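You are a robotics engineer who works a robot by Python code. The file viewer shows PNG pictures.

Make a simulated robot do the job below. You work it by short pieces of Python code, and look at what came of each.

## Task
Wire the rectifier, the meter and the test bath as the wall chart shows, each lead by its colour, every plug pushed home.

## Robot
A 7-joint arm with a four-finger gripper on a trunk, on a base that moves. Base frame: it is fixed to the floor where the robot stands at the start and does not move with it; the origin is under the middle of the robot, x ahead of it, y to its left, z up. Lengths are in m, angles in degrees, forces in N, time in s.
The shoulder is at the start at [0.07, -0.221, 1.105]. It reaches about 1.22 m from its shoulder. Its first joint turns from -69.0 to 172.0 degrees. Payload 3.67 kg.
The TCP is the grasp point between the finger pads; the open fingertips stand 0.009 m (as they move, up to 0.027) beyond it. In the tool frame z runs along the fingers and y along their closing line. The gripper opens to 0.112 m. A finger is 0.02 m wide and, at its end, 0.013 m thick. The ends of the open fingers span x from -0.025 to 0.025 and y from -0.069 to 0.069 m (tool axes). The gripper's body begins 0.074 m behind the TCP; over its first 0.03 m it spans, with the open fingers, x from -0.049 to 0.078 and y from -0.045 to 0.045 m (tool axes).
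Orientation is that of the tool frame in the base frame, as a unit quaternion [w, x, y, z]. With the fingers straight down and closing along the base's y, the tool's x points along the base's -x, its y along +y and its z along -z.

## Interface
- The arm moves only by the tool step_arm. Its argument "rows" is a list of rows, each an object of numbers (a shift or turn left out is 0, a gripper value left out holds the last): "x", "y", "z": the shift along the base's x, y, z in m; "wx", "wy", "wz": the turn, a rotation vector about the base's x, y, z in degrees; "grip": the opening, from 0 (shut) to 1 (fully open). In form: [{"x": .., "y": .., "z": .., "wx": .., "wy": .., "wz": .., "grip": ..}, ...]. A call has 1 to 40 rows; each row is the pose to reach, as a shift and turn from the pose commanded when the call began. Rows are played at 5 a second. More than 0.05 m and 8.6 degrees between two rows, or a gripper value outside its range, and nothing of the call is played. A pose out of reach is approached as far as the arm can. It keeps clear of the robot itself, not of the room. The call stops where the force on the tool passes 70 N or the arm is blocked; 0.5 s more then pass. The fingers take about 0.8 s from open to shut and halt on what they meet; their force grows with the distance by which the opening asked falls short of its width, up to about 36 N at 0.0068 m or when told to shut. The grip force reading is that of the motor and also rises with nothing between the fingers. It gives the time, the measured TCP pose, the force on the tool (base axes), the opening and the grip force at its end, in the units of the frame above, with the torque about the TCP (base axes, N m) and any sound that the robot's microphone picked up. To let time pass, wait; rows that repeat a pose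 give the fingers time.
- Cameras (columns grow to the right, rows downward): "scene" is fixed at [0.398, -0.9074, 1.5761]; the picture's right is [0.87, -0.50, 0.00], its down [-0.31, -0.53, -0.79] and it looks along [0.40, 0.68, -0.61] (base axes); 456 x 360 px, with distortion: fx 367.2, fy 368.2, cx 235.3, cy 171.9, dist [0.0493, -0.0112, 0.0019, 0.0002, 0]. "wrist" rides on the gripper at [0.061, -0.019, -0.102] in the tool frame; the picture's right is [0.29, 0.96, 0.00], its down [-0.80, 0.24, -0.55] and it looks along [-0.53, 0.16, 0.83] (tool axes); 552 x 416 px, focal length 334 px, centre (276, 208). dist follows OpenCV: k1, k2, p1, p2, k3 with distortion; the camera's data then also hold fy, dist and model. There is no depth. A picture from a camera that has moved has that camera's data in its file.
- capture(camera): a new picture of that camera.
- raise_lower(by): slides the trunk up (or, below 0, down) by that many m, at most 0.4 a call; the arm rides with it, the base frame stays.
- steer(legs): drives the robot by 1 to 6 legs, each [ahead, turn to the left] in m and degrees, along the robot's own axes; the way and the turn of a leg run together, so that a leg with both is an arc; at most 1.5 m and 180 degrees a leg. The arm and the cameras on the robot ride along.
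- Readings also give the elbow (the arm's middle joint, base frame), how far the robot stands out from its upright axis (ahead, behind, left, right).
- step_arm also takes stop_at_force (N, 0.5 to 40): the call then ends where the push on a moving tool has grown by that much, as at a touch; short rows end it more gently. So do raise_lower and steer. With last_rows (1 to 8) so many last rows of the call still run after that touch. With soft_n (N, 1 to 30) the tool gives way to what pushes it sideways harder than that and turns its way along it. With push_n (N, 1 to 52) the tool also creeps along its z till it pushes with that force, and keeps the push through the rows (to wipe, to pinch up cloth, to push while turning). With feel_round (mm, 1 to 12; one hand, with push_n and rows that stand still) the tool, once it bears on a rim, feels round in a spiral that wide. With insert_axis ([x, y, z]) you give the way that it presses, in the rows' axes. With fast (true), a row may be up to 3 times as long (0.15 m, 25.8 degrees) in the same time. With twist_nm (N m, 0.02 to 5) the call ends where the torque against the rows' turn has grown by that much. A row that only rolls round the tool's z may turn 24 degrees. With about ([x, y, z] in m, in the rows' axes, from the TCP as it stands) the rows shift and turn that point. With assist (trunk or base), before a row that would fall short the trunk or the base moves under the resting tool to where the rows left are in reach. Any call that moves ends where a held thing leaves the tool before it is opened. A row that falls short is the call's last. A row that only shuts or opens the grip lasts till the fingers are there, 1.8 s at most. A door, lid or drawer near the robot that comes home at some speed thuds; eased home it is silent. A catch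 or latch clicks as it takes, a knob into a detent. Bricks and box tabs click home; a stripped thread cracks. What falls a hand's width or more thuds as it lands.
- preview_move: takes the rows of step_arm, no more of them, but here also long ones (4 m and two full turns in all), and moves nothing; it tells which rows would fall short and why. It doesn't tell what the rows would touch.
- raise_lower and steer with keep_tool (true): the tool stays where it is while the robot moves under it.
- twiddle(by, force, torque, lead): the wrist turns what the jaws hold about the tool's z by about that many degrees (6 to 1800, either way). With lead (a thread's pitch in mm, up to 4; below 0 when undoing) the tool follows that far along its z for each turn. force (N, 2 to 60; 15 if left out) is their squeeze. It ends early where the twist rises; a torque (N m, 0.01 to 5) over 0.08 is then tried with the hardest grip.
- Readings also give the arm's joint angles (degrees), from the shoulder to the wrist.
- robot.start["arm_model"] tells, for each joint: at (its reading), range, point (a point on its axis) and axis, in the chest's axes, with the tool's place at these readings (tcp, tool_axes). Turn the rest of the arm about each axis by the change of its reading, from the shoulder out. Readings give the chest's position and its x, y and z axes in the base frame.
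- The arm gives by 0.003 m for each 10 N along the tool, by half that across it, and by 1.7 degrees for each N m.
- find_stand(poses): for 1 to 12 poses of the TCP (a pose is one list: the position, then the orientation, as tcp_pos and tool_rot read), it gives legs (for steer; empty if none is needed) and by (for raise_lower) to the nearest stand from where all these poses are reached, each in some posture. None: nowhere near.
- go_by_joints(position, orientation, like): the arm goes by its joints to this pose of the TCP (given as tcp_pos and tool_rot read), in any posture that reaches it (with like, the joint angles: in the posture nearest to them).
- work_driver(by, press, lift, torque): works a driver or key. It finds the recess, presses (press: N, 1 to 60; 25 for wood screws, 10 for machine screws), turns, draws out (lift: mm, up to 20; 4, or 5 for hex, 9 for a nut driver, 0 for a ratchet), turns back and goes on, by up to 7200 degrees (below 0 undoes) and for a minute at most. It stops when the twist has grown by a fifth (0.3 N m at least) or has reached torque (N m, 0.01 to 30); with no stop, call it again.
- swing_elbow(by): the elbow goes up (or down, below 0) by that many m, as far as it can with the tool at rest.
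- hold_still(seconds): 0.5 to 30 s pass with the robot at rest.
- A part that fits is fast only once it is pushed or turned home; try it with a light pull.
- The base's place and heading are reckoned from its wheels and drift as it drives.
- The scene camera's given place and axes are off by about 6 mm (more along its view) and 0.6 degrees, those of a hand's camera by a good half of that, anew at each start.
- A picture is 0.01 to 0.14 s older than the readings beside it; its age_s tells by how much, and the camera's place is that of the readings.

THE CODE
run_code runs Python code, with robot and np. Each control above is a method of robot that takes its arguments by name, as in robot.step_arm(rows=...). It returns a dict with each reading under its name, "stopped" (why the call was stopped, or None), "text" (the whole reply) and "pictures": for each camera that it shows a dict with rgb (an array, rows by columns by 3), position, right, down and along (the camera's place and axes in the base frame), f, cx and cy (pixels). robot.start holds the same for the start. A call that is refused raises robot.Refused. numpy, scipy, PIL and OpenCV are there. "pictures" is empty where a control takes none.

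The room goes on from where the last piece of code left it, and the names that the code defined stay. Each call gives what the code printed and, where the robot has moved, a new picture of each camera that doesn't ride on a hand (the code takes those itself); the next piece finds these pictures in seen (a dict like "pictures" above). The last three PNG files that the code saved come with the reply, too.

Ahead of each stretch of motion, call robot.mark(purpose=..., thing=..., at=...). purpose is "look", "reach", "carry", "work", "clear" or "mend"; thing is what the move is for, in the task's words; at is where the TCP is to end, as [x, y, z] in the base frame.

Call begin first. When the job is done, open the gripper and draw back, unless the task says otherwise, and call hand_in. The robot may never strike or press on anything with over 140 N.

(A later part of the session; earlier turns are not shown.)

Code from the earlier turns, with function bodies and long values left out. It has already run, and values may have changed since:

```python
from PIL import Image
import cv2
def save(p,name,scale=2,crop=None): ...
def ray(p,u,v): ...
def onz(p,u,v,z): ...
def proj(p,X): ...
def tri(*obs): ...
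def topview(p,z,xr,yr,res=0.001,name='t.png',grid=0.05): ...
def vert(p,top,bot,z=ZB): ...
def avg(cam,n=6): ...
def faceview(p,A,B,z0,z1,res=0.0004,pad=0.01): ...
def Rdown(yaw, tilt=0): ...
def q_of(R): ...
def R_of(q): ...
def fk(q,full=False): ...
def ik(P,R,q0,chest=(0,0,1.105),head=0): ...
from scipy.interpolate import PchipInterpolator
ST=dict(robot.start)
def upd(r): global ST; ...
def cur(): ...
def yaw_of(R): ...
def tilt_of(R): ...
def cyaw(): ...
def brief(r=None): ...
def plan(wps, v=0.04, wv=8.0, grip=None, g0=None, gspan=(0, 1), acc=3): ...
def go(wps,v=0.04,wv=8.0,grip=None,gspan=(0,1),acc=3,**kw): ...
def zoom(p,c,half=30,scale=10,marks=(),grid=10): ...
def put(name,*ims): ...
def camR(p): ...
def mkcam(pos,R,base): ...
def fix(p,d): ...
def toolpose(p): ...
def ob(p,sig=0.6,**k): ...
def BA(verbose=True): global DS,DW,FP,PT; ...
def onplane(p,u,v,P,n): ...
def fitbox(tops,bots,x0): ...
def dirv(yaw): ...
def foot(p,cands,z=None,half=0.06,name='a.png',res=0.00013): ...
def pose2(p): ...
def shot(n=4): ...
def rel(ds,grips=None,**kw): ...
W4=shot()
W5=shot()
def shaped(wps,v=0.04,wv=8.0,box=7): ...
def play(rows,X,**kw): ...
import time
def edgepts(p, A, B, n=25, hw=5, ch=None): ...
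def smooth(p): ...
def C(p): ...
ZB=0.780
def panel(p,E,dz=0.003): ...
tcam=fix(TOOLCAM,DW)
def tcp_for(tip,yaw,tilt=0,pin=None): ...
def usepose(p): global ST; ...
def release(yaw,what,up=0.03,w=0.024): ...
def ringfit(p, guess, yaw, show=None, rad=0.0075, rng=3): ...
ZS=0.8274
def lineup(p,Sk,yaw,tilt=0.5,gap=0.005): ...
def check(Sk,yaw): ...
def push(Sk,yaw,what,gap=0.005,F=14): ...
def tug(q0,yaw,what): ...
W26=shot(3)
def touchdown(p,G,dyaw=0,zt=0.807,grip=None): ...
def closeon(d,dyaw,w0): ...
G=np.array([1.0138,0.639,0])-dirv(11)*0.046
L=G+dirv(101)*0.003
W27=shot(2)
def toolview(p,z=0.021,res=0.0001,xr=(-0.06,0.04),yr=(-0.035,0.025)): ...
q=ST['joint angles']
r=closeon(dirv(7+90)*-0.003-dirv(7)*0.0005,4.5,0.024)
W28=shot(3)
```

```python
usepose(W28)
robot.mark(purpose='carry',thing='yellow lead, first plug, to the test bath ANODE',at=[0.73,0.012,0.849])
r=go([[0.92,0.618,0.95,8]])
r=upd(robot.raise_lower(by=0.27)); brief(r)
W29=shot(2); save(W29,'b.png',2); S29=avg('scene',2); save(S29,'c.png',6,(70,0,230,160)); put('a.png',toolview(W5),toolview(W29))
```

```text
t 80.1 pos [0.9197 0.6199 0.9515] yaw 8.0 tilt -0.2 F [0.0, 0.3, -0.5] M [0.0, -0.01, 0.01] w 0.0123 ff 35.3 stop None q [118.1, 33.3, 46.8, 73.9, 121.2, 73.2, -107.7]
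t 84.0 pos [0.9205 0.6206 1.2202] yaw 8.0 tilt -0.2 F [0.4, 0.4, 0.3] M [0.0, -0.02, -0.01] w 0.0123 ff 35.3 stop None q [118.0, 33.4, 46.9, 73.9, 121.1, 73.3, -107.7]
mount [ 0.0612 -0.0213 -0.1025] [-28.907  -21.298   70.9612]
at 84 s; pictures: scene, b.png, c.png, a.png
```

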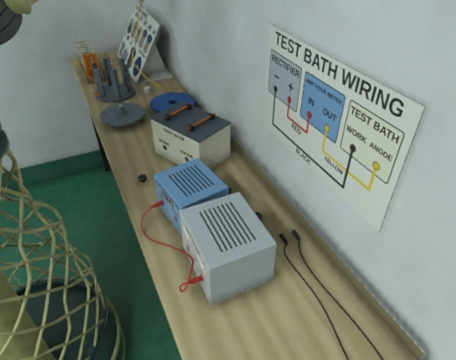

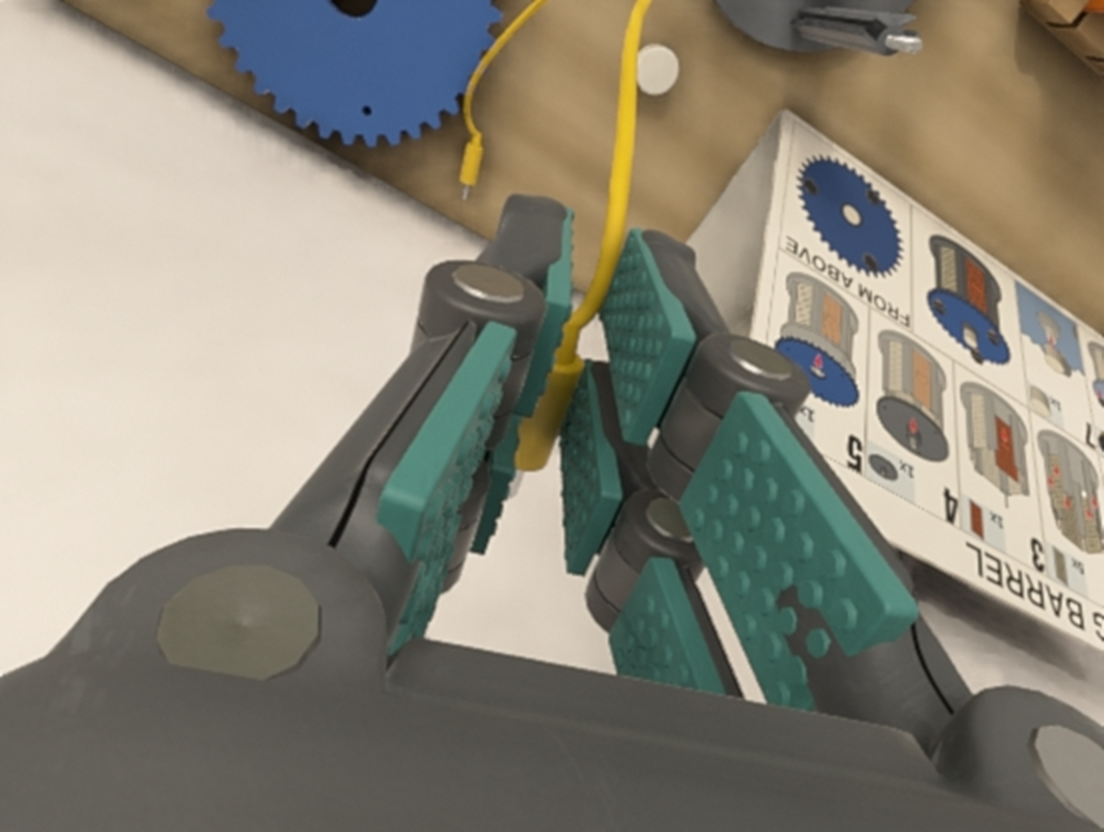

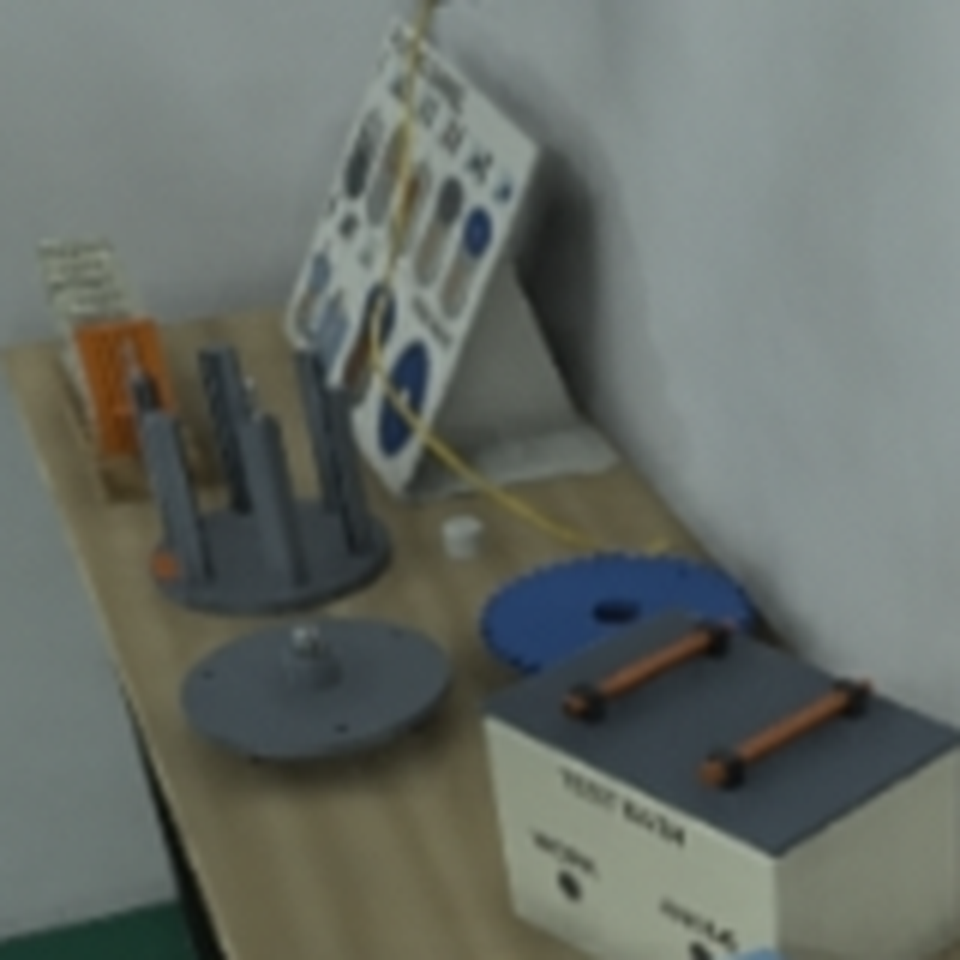

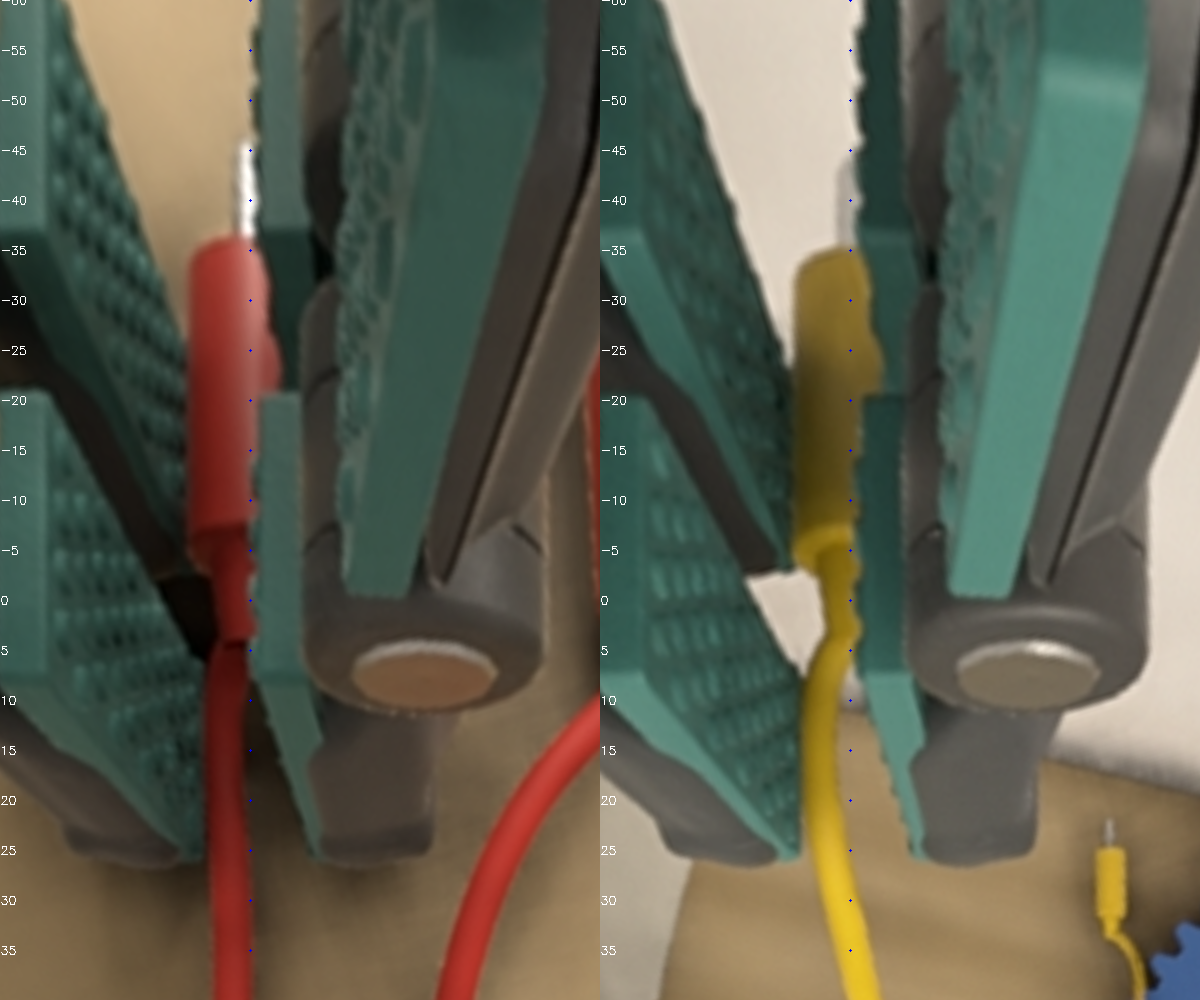

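```python
usepose(W29)
rows,X=shaped([[0.94,0.62,1.46,5,4],[0.92,0.56,1.50,3,4],[0.845,0.335,1.47,0,3]],v=0.035)
pv=robot.preview_move(rows=rows)['text']; print(len(rows),pv)
if pv.startswith('every row'):
    r=play(rows,X)
    ims=[]
    for k in range(5):
        p=avg('scene',1); ims.append(np.asarray(p['rgb'])[0:160,120:200]); time.sleep(0.25)
    Image.fromarray(np.hstack(ims)).resize((1600,640),Image.BICUBIC).save('a.png')
    W30=shot(1); S30=avg('scene',1); save(W30,'b.png',2); save(S30,'c.png',6,(70,0,230,160))
```

```text
23 every row is in reach
t 89.3 pos [0.8454 0.3342 1.4716] yaw -0.2 tilt 2.7 F [0.2, -0.3, -0.4] M [0.0, -0.01, 0.01] w 0.0123 ff 35.5 stop None q [156.1, 57.7, 41.8, 105.3, 119.1, 94.3, -92.0]
mount [ 0.0628 -0.0185 -0.1015] [-28.8851 -21.6041  70.8914]
at 91 s; pictures: scene, a.png, b.png, c.png
```

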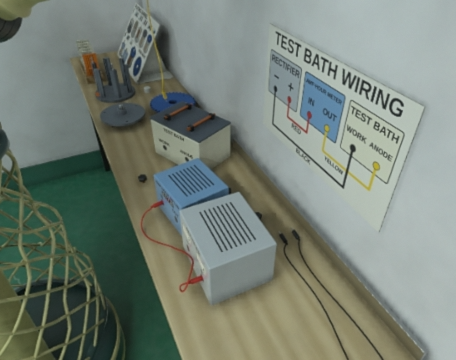

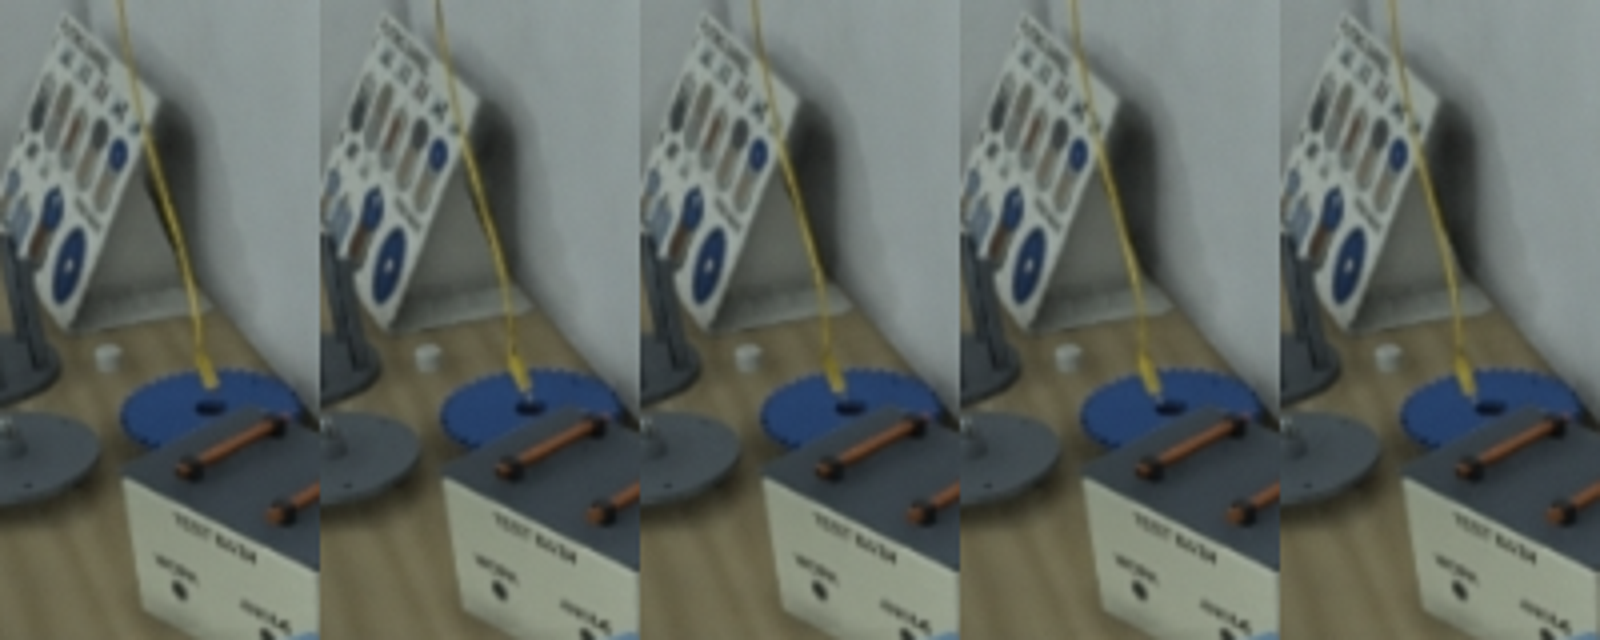

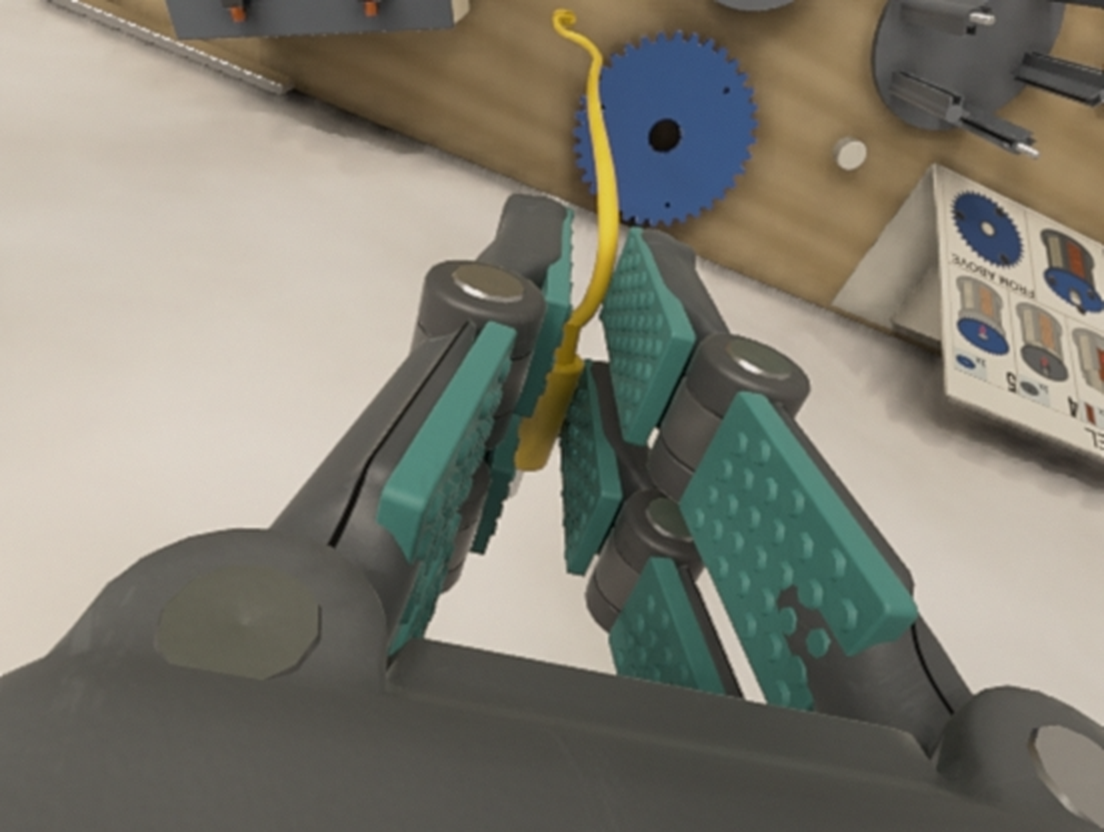

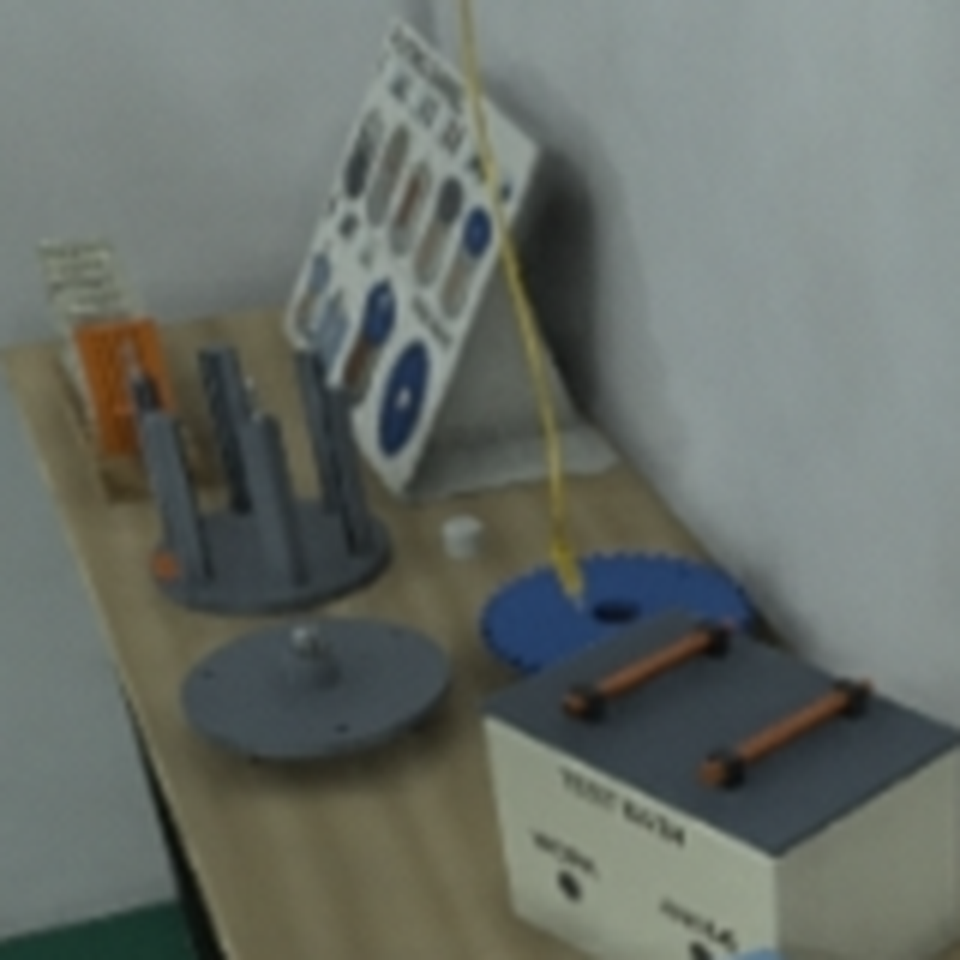

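```python
print(tri((C(S30),167,101),(C(W30),283,9)))
usepose(W30)
wp=[[0.84,0.325,1.365,2,2],[0.785,0.32,1.30,5,1],[0.67,0.31,1.19,10,0],[0.635,0.22,1.08,16,0],[0.668,0.117,0.98,20,0]]
rows,X=shaped(wp+[[0.712,0.0,0.857,20,2],[0.75,0.02,0.85,20,2]],v=0.035,box=5); print(robot.preview_move(rows=rows)['text'])
rows,X=shaped(wp,v=0.03,box=5)
pv=robot.preview_move(rows=rows)['text']; print(len(rows),pv)
if pv.startswith('every row'):
    r=play(rows,X); time.sleep(0.6)
    W31=shot(3); S31=avg('scene',2); save(W31,'b.png',2.5); save(S31,'c.png',6,(70,60,230,220))
```

```text
(array([0.8391, 0.3329, 0.8977]), [0.0019, 0.0019])
would fall short: row 16, 17, 18, 19, 20, 21, 22, 23 (row 16: joint 4 at its end (1 is at the shoulder); short by 0.021 m and 1.0 degrees; another posture of the arm reaches the last pose; with assist the robot looks for a place from which the rows are in reach)
26 would fall short: row 18, 19, 20, 21, 22, 23, 24, 25, 26 (row 18: joint 4 at its end (1 is at the shoulder); short by 0.007 m and 0.0 degrees; the last pose is in reach with the trunk moved by -0.4 m; with assist the robot looks for a place from which the rows are in reach)
at 93 s; pictures: scene
```

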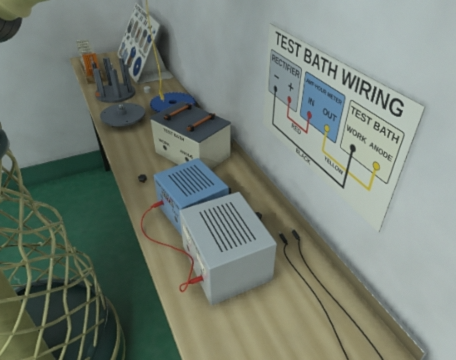

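```python
rows,X=shaped([[0.84,0.325,1.35,2,2],[0.785,0.32,1.285,5,1],[0.68,0.31,1.185,10,0]],v=0.03,box=5)
pv=robot.preview_move(rows=rows)['text']; print(len(rows),pv)
if pv.startswith('every row'):
    r=play(rows,X)
    r=upd(robot.steer(legs=[[-0.16,-54]],keep_tool=True)); print(r['text'])
    W31=shot(3); S31=avg('scene',2); save(W31,'b.png',2.5); save(S31,'c.png',6,(70,60,230,220))
    topview(C(W31),ZB+.005,(0.55,1.05),(-0.1,0.7),0.0006,'a.png')
```

```text
16 every row is in reach
t 96.5 pos [0.679  0.3105 1.1864] yaw 10.2 tilt 0.2 F [0.3, 0.3, -0.5] M [-0.02, 0.01, -0.01] w 0.0123 ff 34.5 stop None q [141.9, 61.2, 34.8, 135.2, 101.2, 69.6, -76.1]
time_s: 104.8
tcp_pos: [0.6777, 0.3099, 1.1861]
tool_rot: [0.0, -0.086, 0.996, 0.001]
force: [-1.1, 0.3, -0.1]
moment: [-0.02, 0.01, 0.03]
gripper_width: 0.0123
finger_force: 35.2
joint angles: [111.6, -6.7, 67.5, 80.7, 116.8, 70.6, -112.2]
elbow: [0.5485, -0.1327, 1.5506]
trunk travel left (down, up): [-0.823, 0.017]
robot x, y, heading: [-0.0024, -0.0003, -0.7]
stands out: [0.729, 0.28, 0.369, 0.3]
chest position: [-0.0013, 0.002, 1.3753]
chest axes: [[0.9999, -0.011, -0.0001], [0.011, 0.9999, -0.0001], [0.0001, 0.0001, 1.0]]
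mount [ 0.0605 -0.0201 -0.1024] [-28.8315 -21.4895  70.9623]
at 105 s; pictures: scene, b.png, c.png, a.png
```

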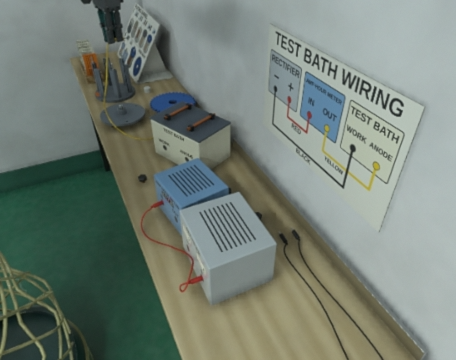

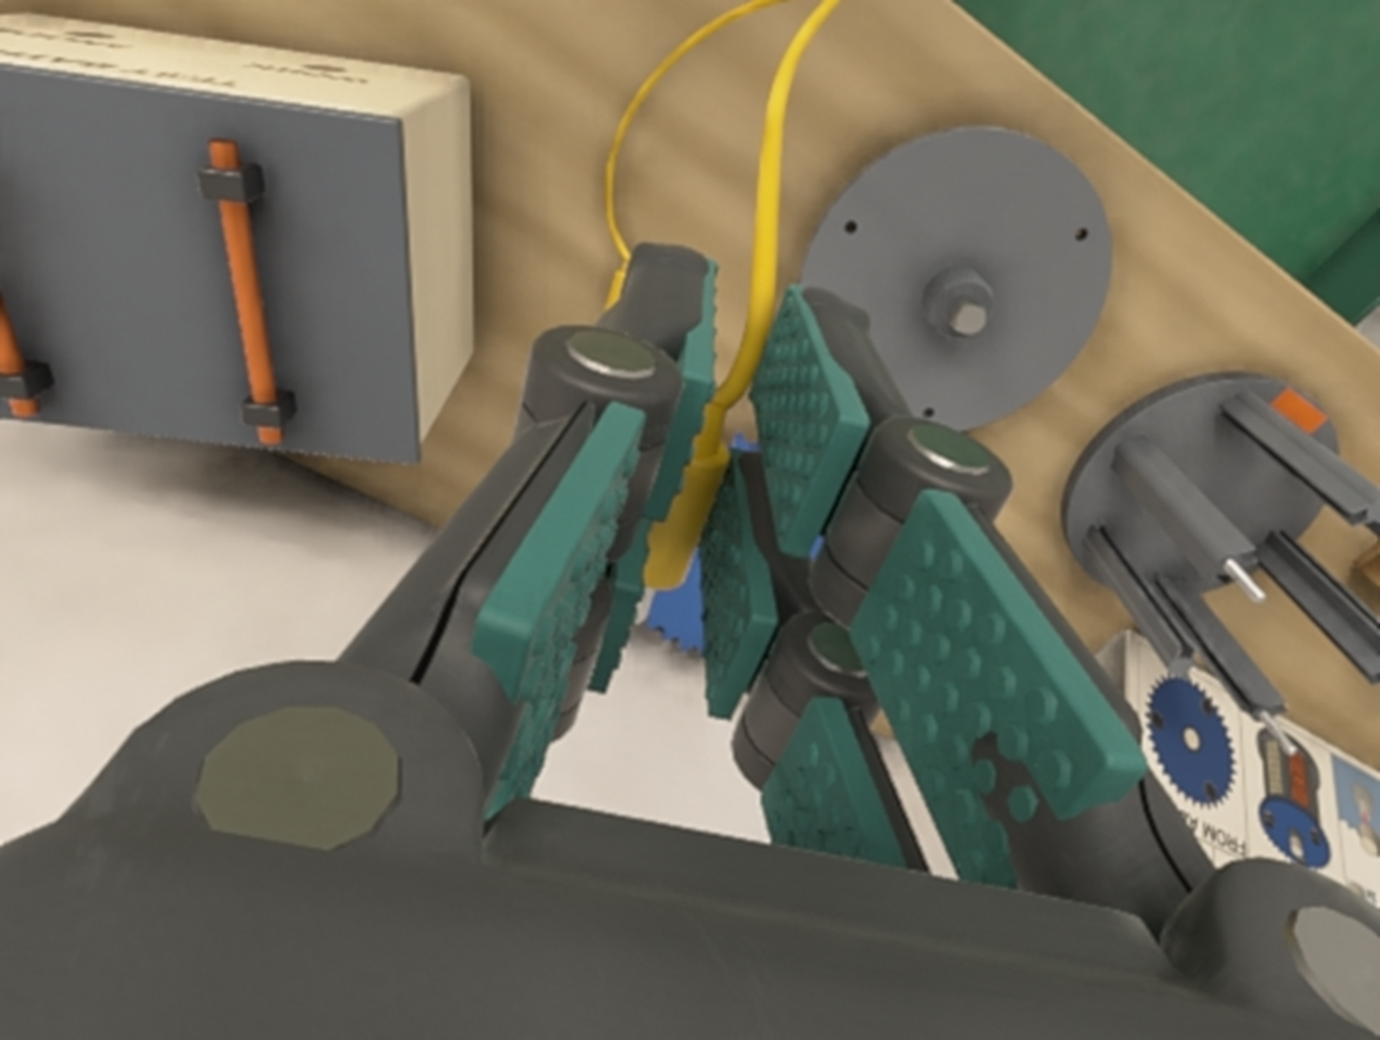

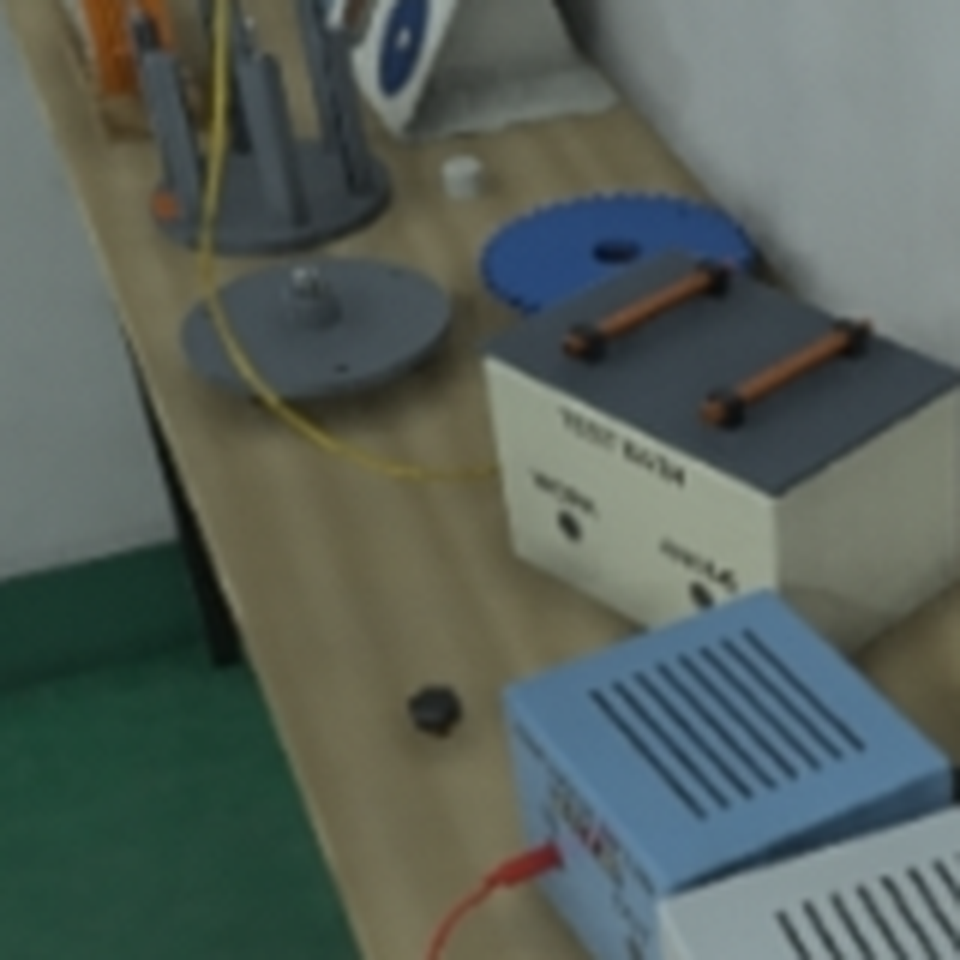

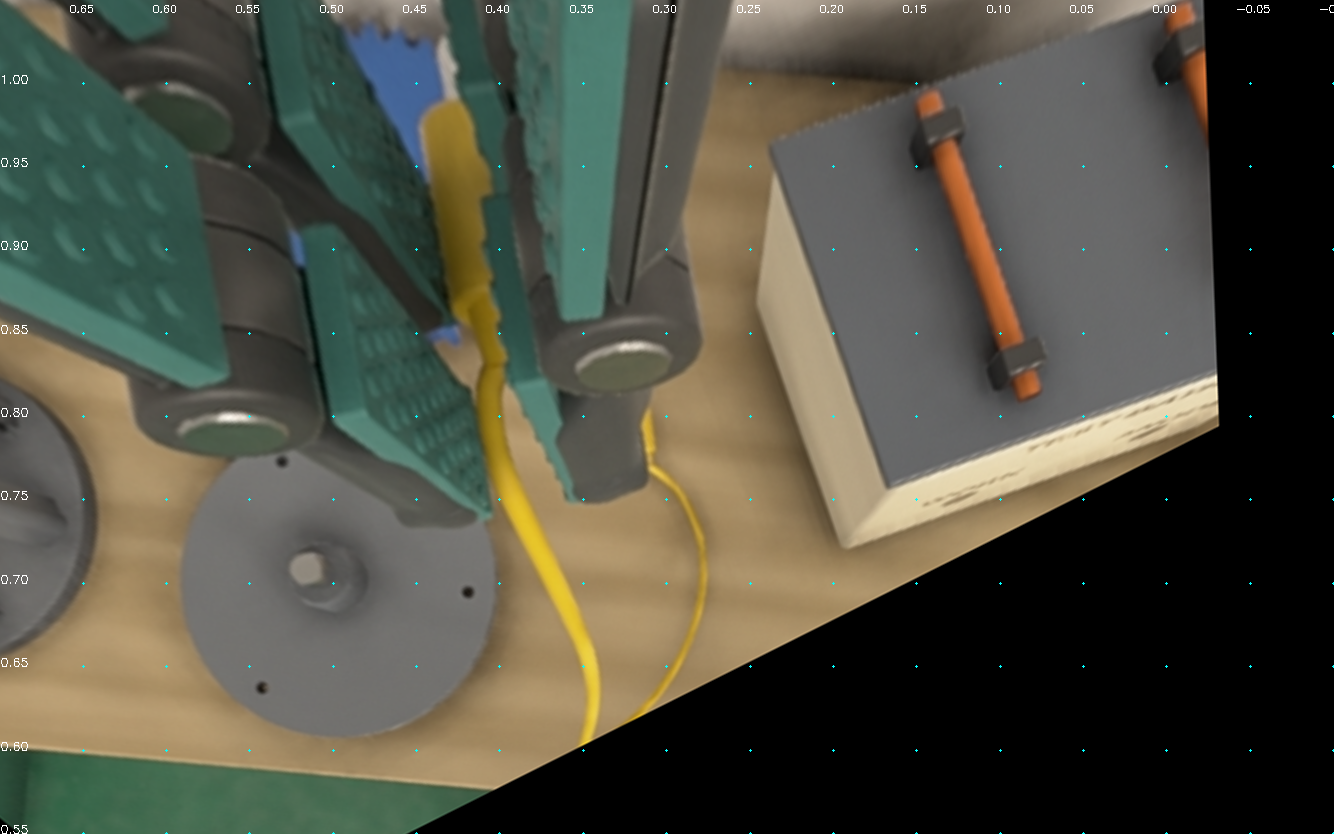

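```python
usepose(W31)
r=go([[0.65,0.22,1.07,16,0],[0.672,0.118,0.96,20,0]],v=0.03); time.sleep(0.6)
W32=shot(3); S32=avg('scene',3); save(W32,'b.png',2.5); save(S32,'c.png',6,(70,60,230,220))
```

```text
t 108.5 pos [0.6713 0.1173 0.9607] yaw 20.0 tilt 0.0 F [0.0, -0.4, -0.2] M [0.02, 0.0, -0.01] w 0.0123 ff 35.8 stop None q [102.0, 7.4, 52.7, 96.8, 99.8, 53.7, -118.5]
mount [ 0.0608 -0.019  -0.1026] [-28.9095 -21.4806  71.0455]
at 109 s; pictures: scene, b.png, c.png
```

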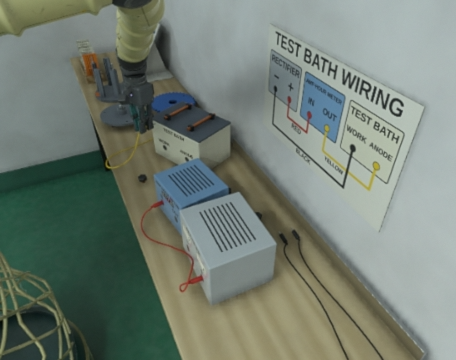

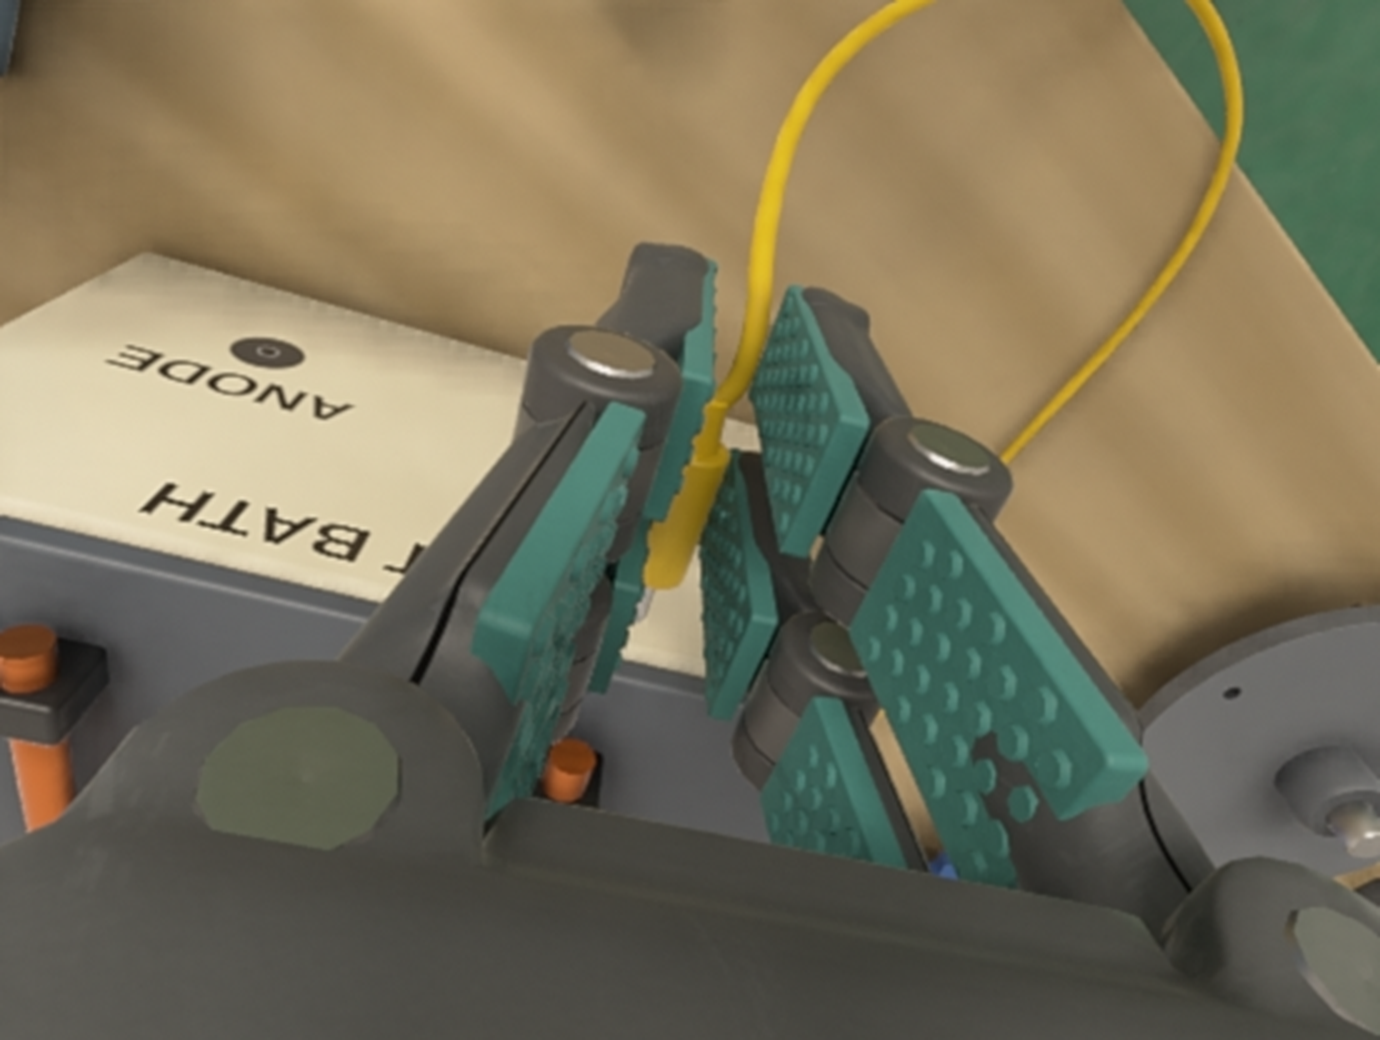

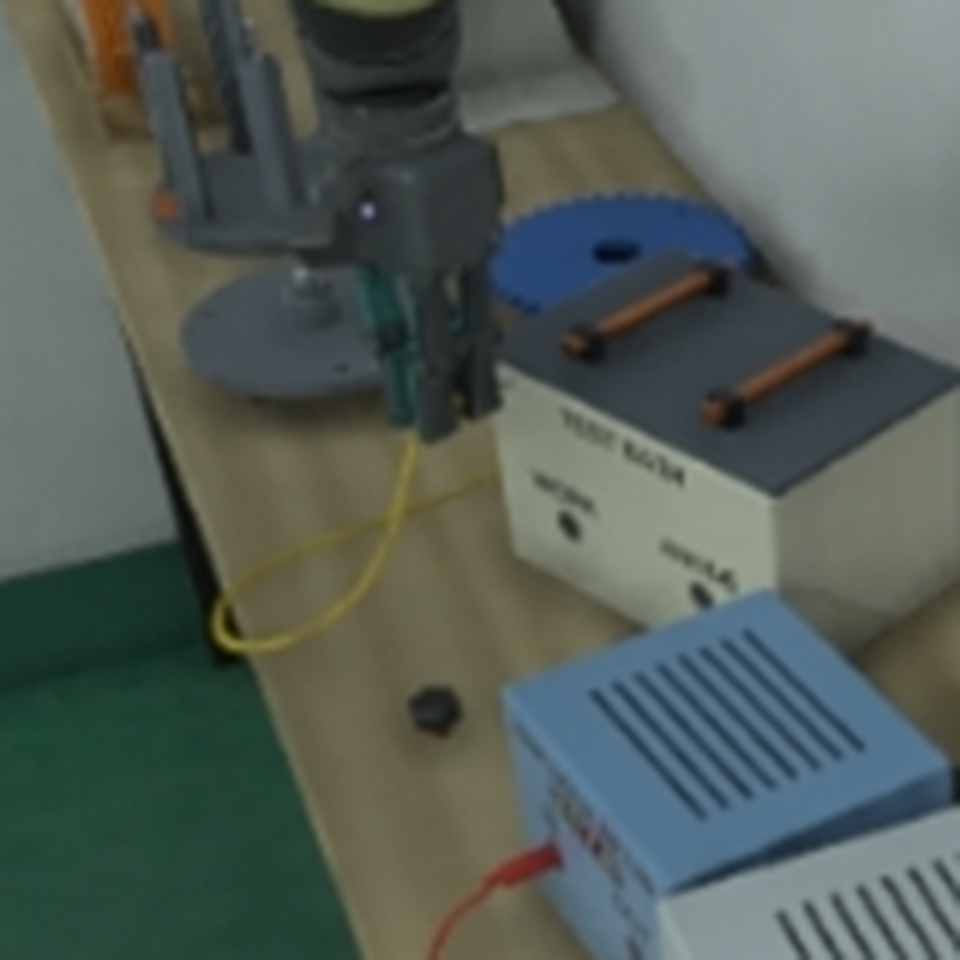

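```python
E=edgepts(W32,(66,102.5),(206,143),ch=lambda im:im.mean(2)); Pb,yA_=panel(W32,E); print(Pb,yA_)
E2=edgepts(W32,(294,168),(300,170),3,ch=lambda im:im.mean(2)); Pb,yT=panel(W32,np.vstack([E,E2,E2])); print(Pb,yT)
uA=ringfit(W32,(107,141),yT,rad=0.006)
SA=onplane(C(W32),*uA,Pb-dirv(yT)*0.0004,dirv(yT)); print(SA,onz(C(W32),*uA,ZS))
def dl(X): e=np.array(X)-SA; return np.array([-e@dirv(yT),e@dirv(yT+90),X[2]])
def fromdl(d,l,z): X=SA-dirv(yT)*d+dirv(yT+90)*l; X[2]=z; return X
bar,e=tri((C(W32),573/2.5,756/2.5),(C(W31),223/2.5,145/2.5)); print('bar end',bar,e,dl(bar))
print('top edge',onplane(C(W32),100/2.5,553/2.5,Pb,dirv(yT)))
print('knob',dl([0.623,0.055,0.797]))
sp=[(413,440),(400,520),(372,580),(330,620),(270,645),(225,640),(220,610),(270,565),(380,520),(490,475)]
for u,v in sp:
    print([ (dl(X).round(3).tolist(),(proj(C(W32),X)*2.5).round().tolist()) for X in [onz(C(S32),70+u/6,60+v/6,z) for z in (0.783,0.81,0.84)]])
put('a.png',zoom(W32,(110,125),50,9,[uA]+list(E)))
```

```text
[0.7729 0.0401 0.783 ] 19.27157039549216
[0.7635 0.0668 0.783 ] 19.29517536836445
ring [107.4 140.8] corr 0.97
[0.7745 0.0342 0.828 ] [0.7749 0.0341 0.8274]
bar end [0.7551 0.1432 0.9382] [0.001, 0.001] [-0.0177  0.1092  0.9382]
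top edge [0.7724 0.0414 0.9264]
knob [0.1361 0.0697 0.797 ]
[([-0.043, 0.315, 0.783], [1067.0, 608.0]), ([-0.018, 0.278, 0.81], [1042.0, 585.0]), ([0.008, 0.237, 0.84], [1007.0, 550.0])]
[([0.021, 0.248, 0.783], [1000.0, 442.0]), ([0.043, 0.213, 0.81], [965.0, 396.0]), ([0.068, 0.175, 0.84], [912.0, 328.0])]
[([0.072, 0.209, 0.783], [974.0, 284.0]), ([0.093, 0.176, 0.81], [931.0, 214.0]), ([0.115, 0.139, 0.84], [864.0, 105.0])]
[([0.113, 0.196, 0.783], [998.0, 146.0]), ([0.132, 0.163, 0.81], [953.0, 51.0]), ([0.153, 0.126, 0.84], [882.0, -103.0])]
[([0.15, 0.202, 0.783], [1082.0, 20.0]), ([0.168, 0.169, 0.81], [1045.0, -102.0]), ([0.187, 0.132, 0.84], [985.0, -303.0])]
[([0.164, 0.225, 0.783], [1182.0, -6.0]), ([0.181, 0.192, 0.81], [1159.0, -133.0]), ([0.2, 0.154, 0.84], [1122.0, -346.0])]
[([0.149, 0.252, 0.783], [1227.0, 84.0]), ([0.167, 0.218, 0.81], [1213.0, -24.0]), ([0.186, 0.179, 0.84], [1188.0, -201.0])]
[([0.103, 0.268, 0.783], [1178.0, 250.0]), ([0.122, 0.233, 0.81], [1159.0, 174.0]), ([0.143, 0.194, 0.84], [1129.0, 55.0])]
[([0.029, 0.257, 0.783], [1033.0, 430.0]), ([0.051, 0.222, 0.81], [1001.0, 383.0]), ([0.075, 0.183, 0.84], [953.0, 312.0])]
[([-0.048, 0.245, 0.783], [912.0, 580.0]), ([-0.024, 0.21, 0.81], [873.0, 553.0]), ([0.003, 0.172, 0.84], [815.0, 512.0])]
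zoom origin 60 75 scale 9
at 109 s; pictures: a.png
```

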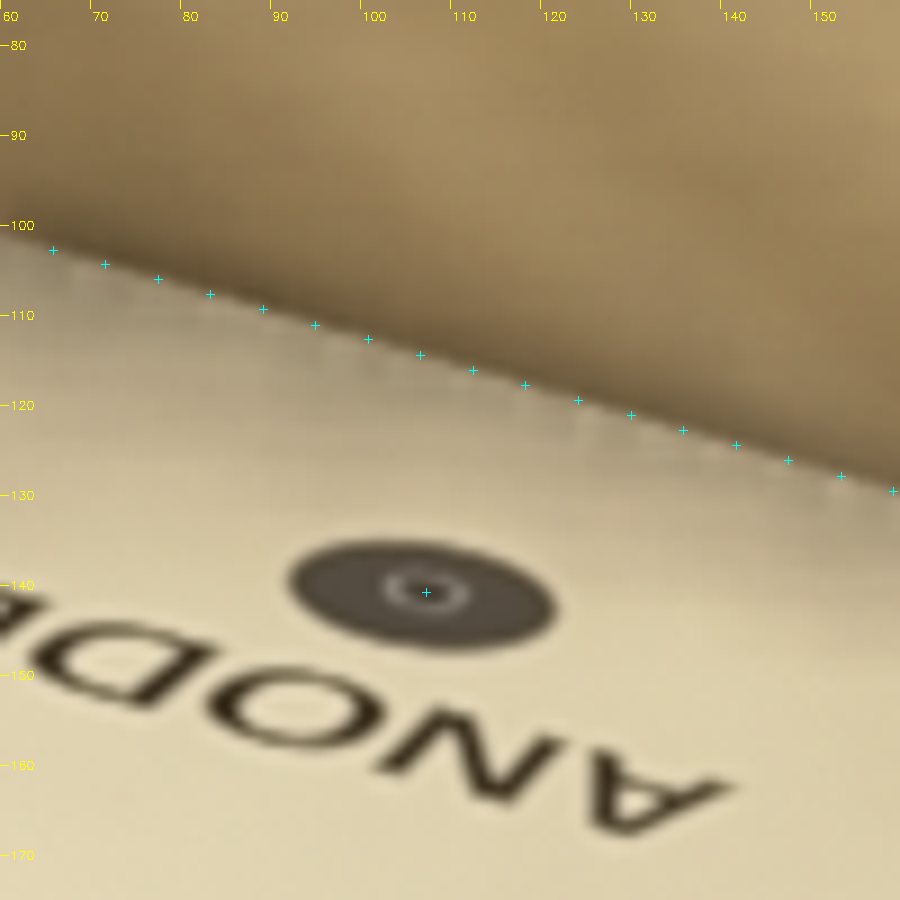

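```python
PIN=np.array([-0.0454,0,0.0218])
usepose(W32)
r=go([[*fromdl(0.062,0.135,0.885),-8,2],[*fromdl(0.058,0.05,0.858),2,2.5]],v=0.02); time.sleep(0.4)
W33=shot(3); S33=avg('scene',3); save(W33,'b.png',2.5); save(S33,'c.png',8,(90,100,210,220))
```

```text
t 111.0 pos [0.7037 0.0626 0.8568] yaw 1.8 tilt 2.6 F [-0.8, -0.3, -0.4] M [-0.03, 0.0, 0.04] w 0.0123 ff 35.1 stop None q [96.2, 8.2, 45.9, 91.7, 93.4, 46.3, -101.8]
mount [ 0.0606 -0.0189 -0.1042] [-28.7622 -21.2504  71.0381]
at 111 s; pictures: scene, b.png, c.png
```

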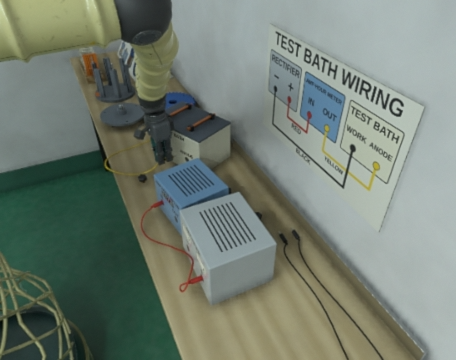

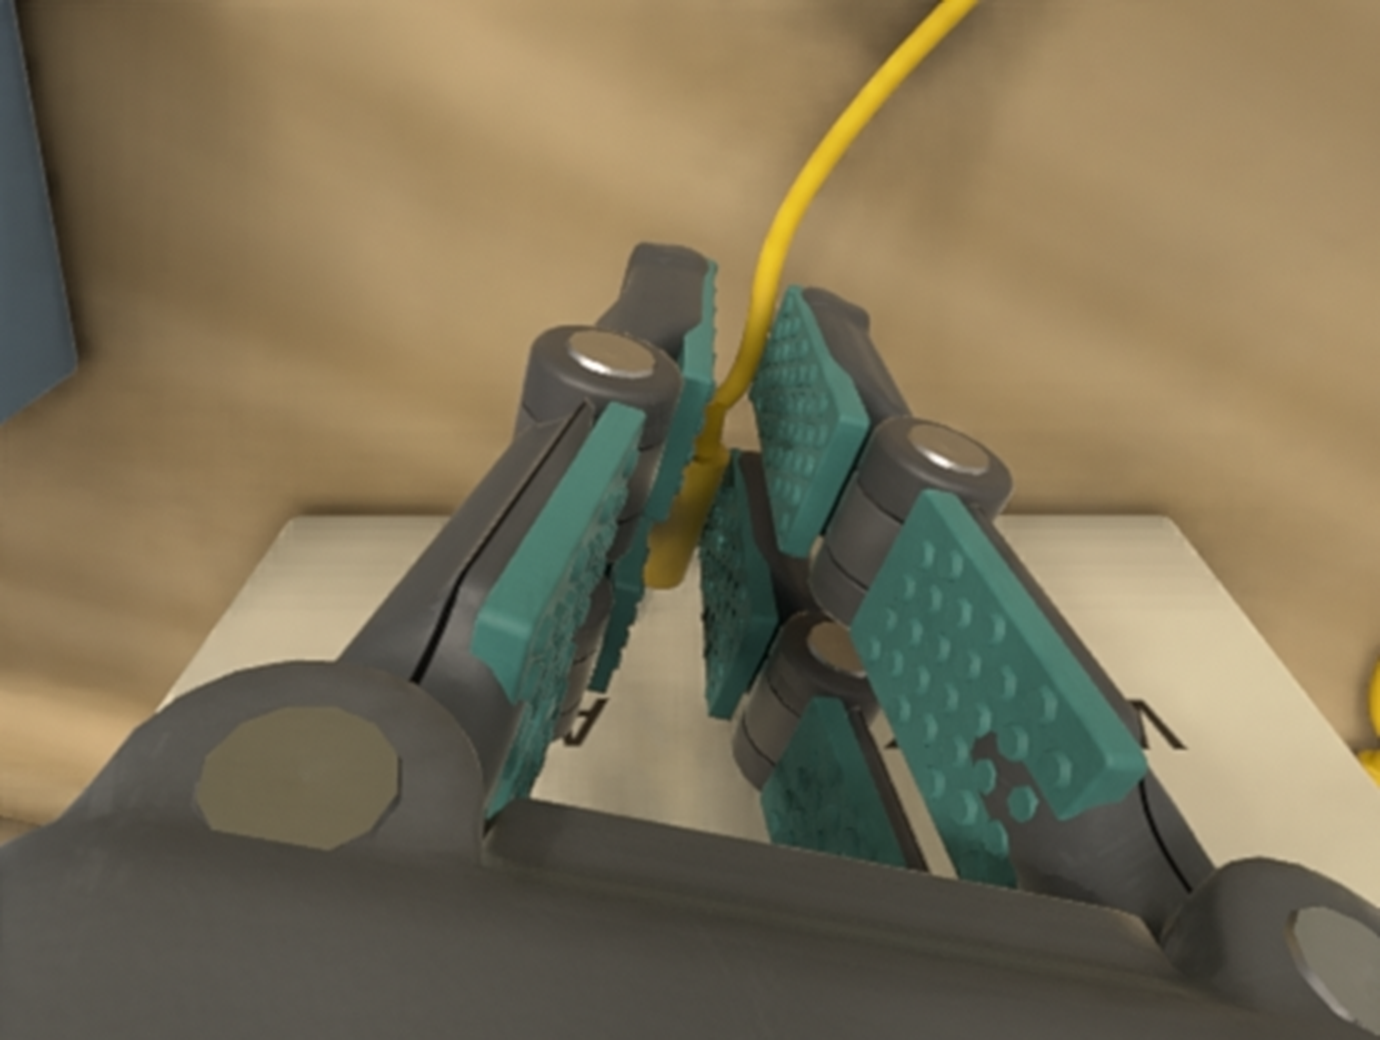

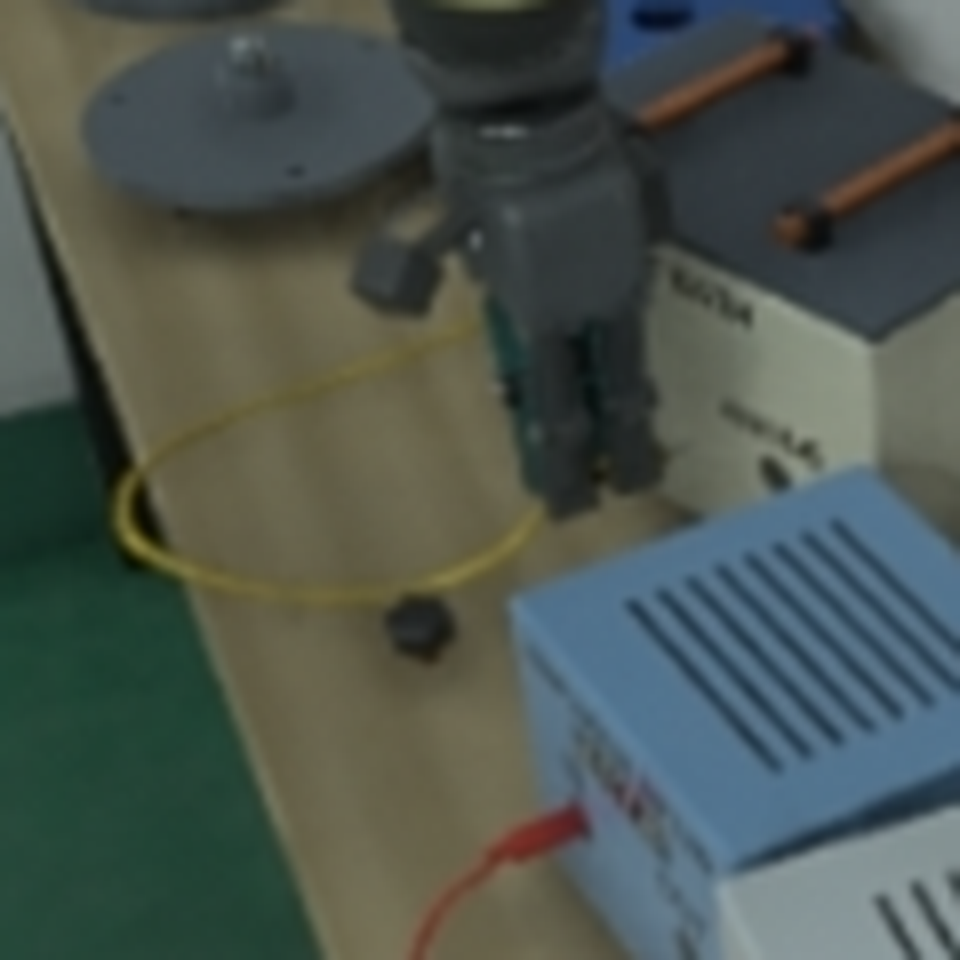

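```python
def curve_tri(pw,uvw,ps,uvs,off=np.zeros(3)):
    uvs=np.array(uvs,float); t=np.linspace(0,len(uvs)-1,400); cs=PchipInterpolator(np.arange(len(uvs)),uvs)(t); out=[]
    for uv in uvw:
        zs=np.arange(0.78,0.86,0.001); Xs=np.array([onz(C(pw),*uv,z) for z in zs]); u=proj(C(ps),Xs+off)
        d=np.linalg.norm(u[:,None]-cs[None],axis=2).min(1); out.append(Xs[d.argmin()])
    return np.array(out)
off=onz(C(S33),186.9,159.3,ZS)-SA; off[2]=0; print(off)
sc=[(90+u/8,100+v/8) for u,v in [(545,510),(510,548),(460,575),(400,590),(330,597),(250,590),(170,565),(125,530)]]
for X in curve_tri(W33,[(u/2.5,v/2.5) for u,v in [(768,280),(785,220),(830,150),(890,75),(962,0)]],S33,sc,off): print(dl(X))
print('knob',dl(onz(C(S33),141.8,177.8,0.798)-off))
for uv in sc[3:]: print(dl(onz(C(S33),*uv,0.783)-off))
```

```text
[0.0051 0.0038 0.    ]
[0.076  0.0598 0.823 ]
[0.0832 0.0628 0.815 ]
[0.0917 0.0708 0.804 ]
[0.1017 0.0813 0.795 ]
[0.112  0.0935 0.788 ]
knob [0.1424 0.0688 0.798 ]
[0.1223 0.1069 0.783 ]
[0.1445 0.1256 0.783 ]
[0.1635 0.155  0.783 ]
[0.1752 0.195  0.783 ]
[0.1731 0.2305 0.783 ]
at 111 s; pictures: none, as the robot has not moved
```

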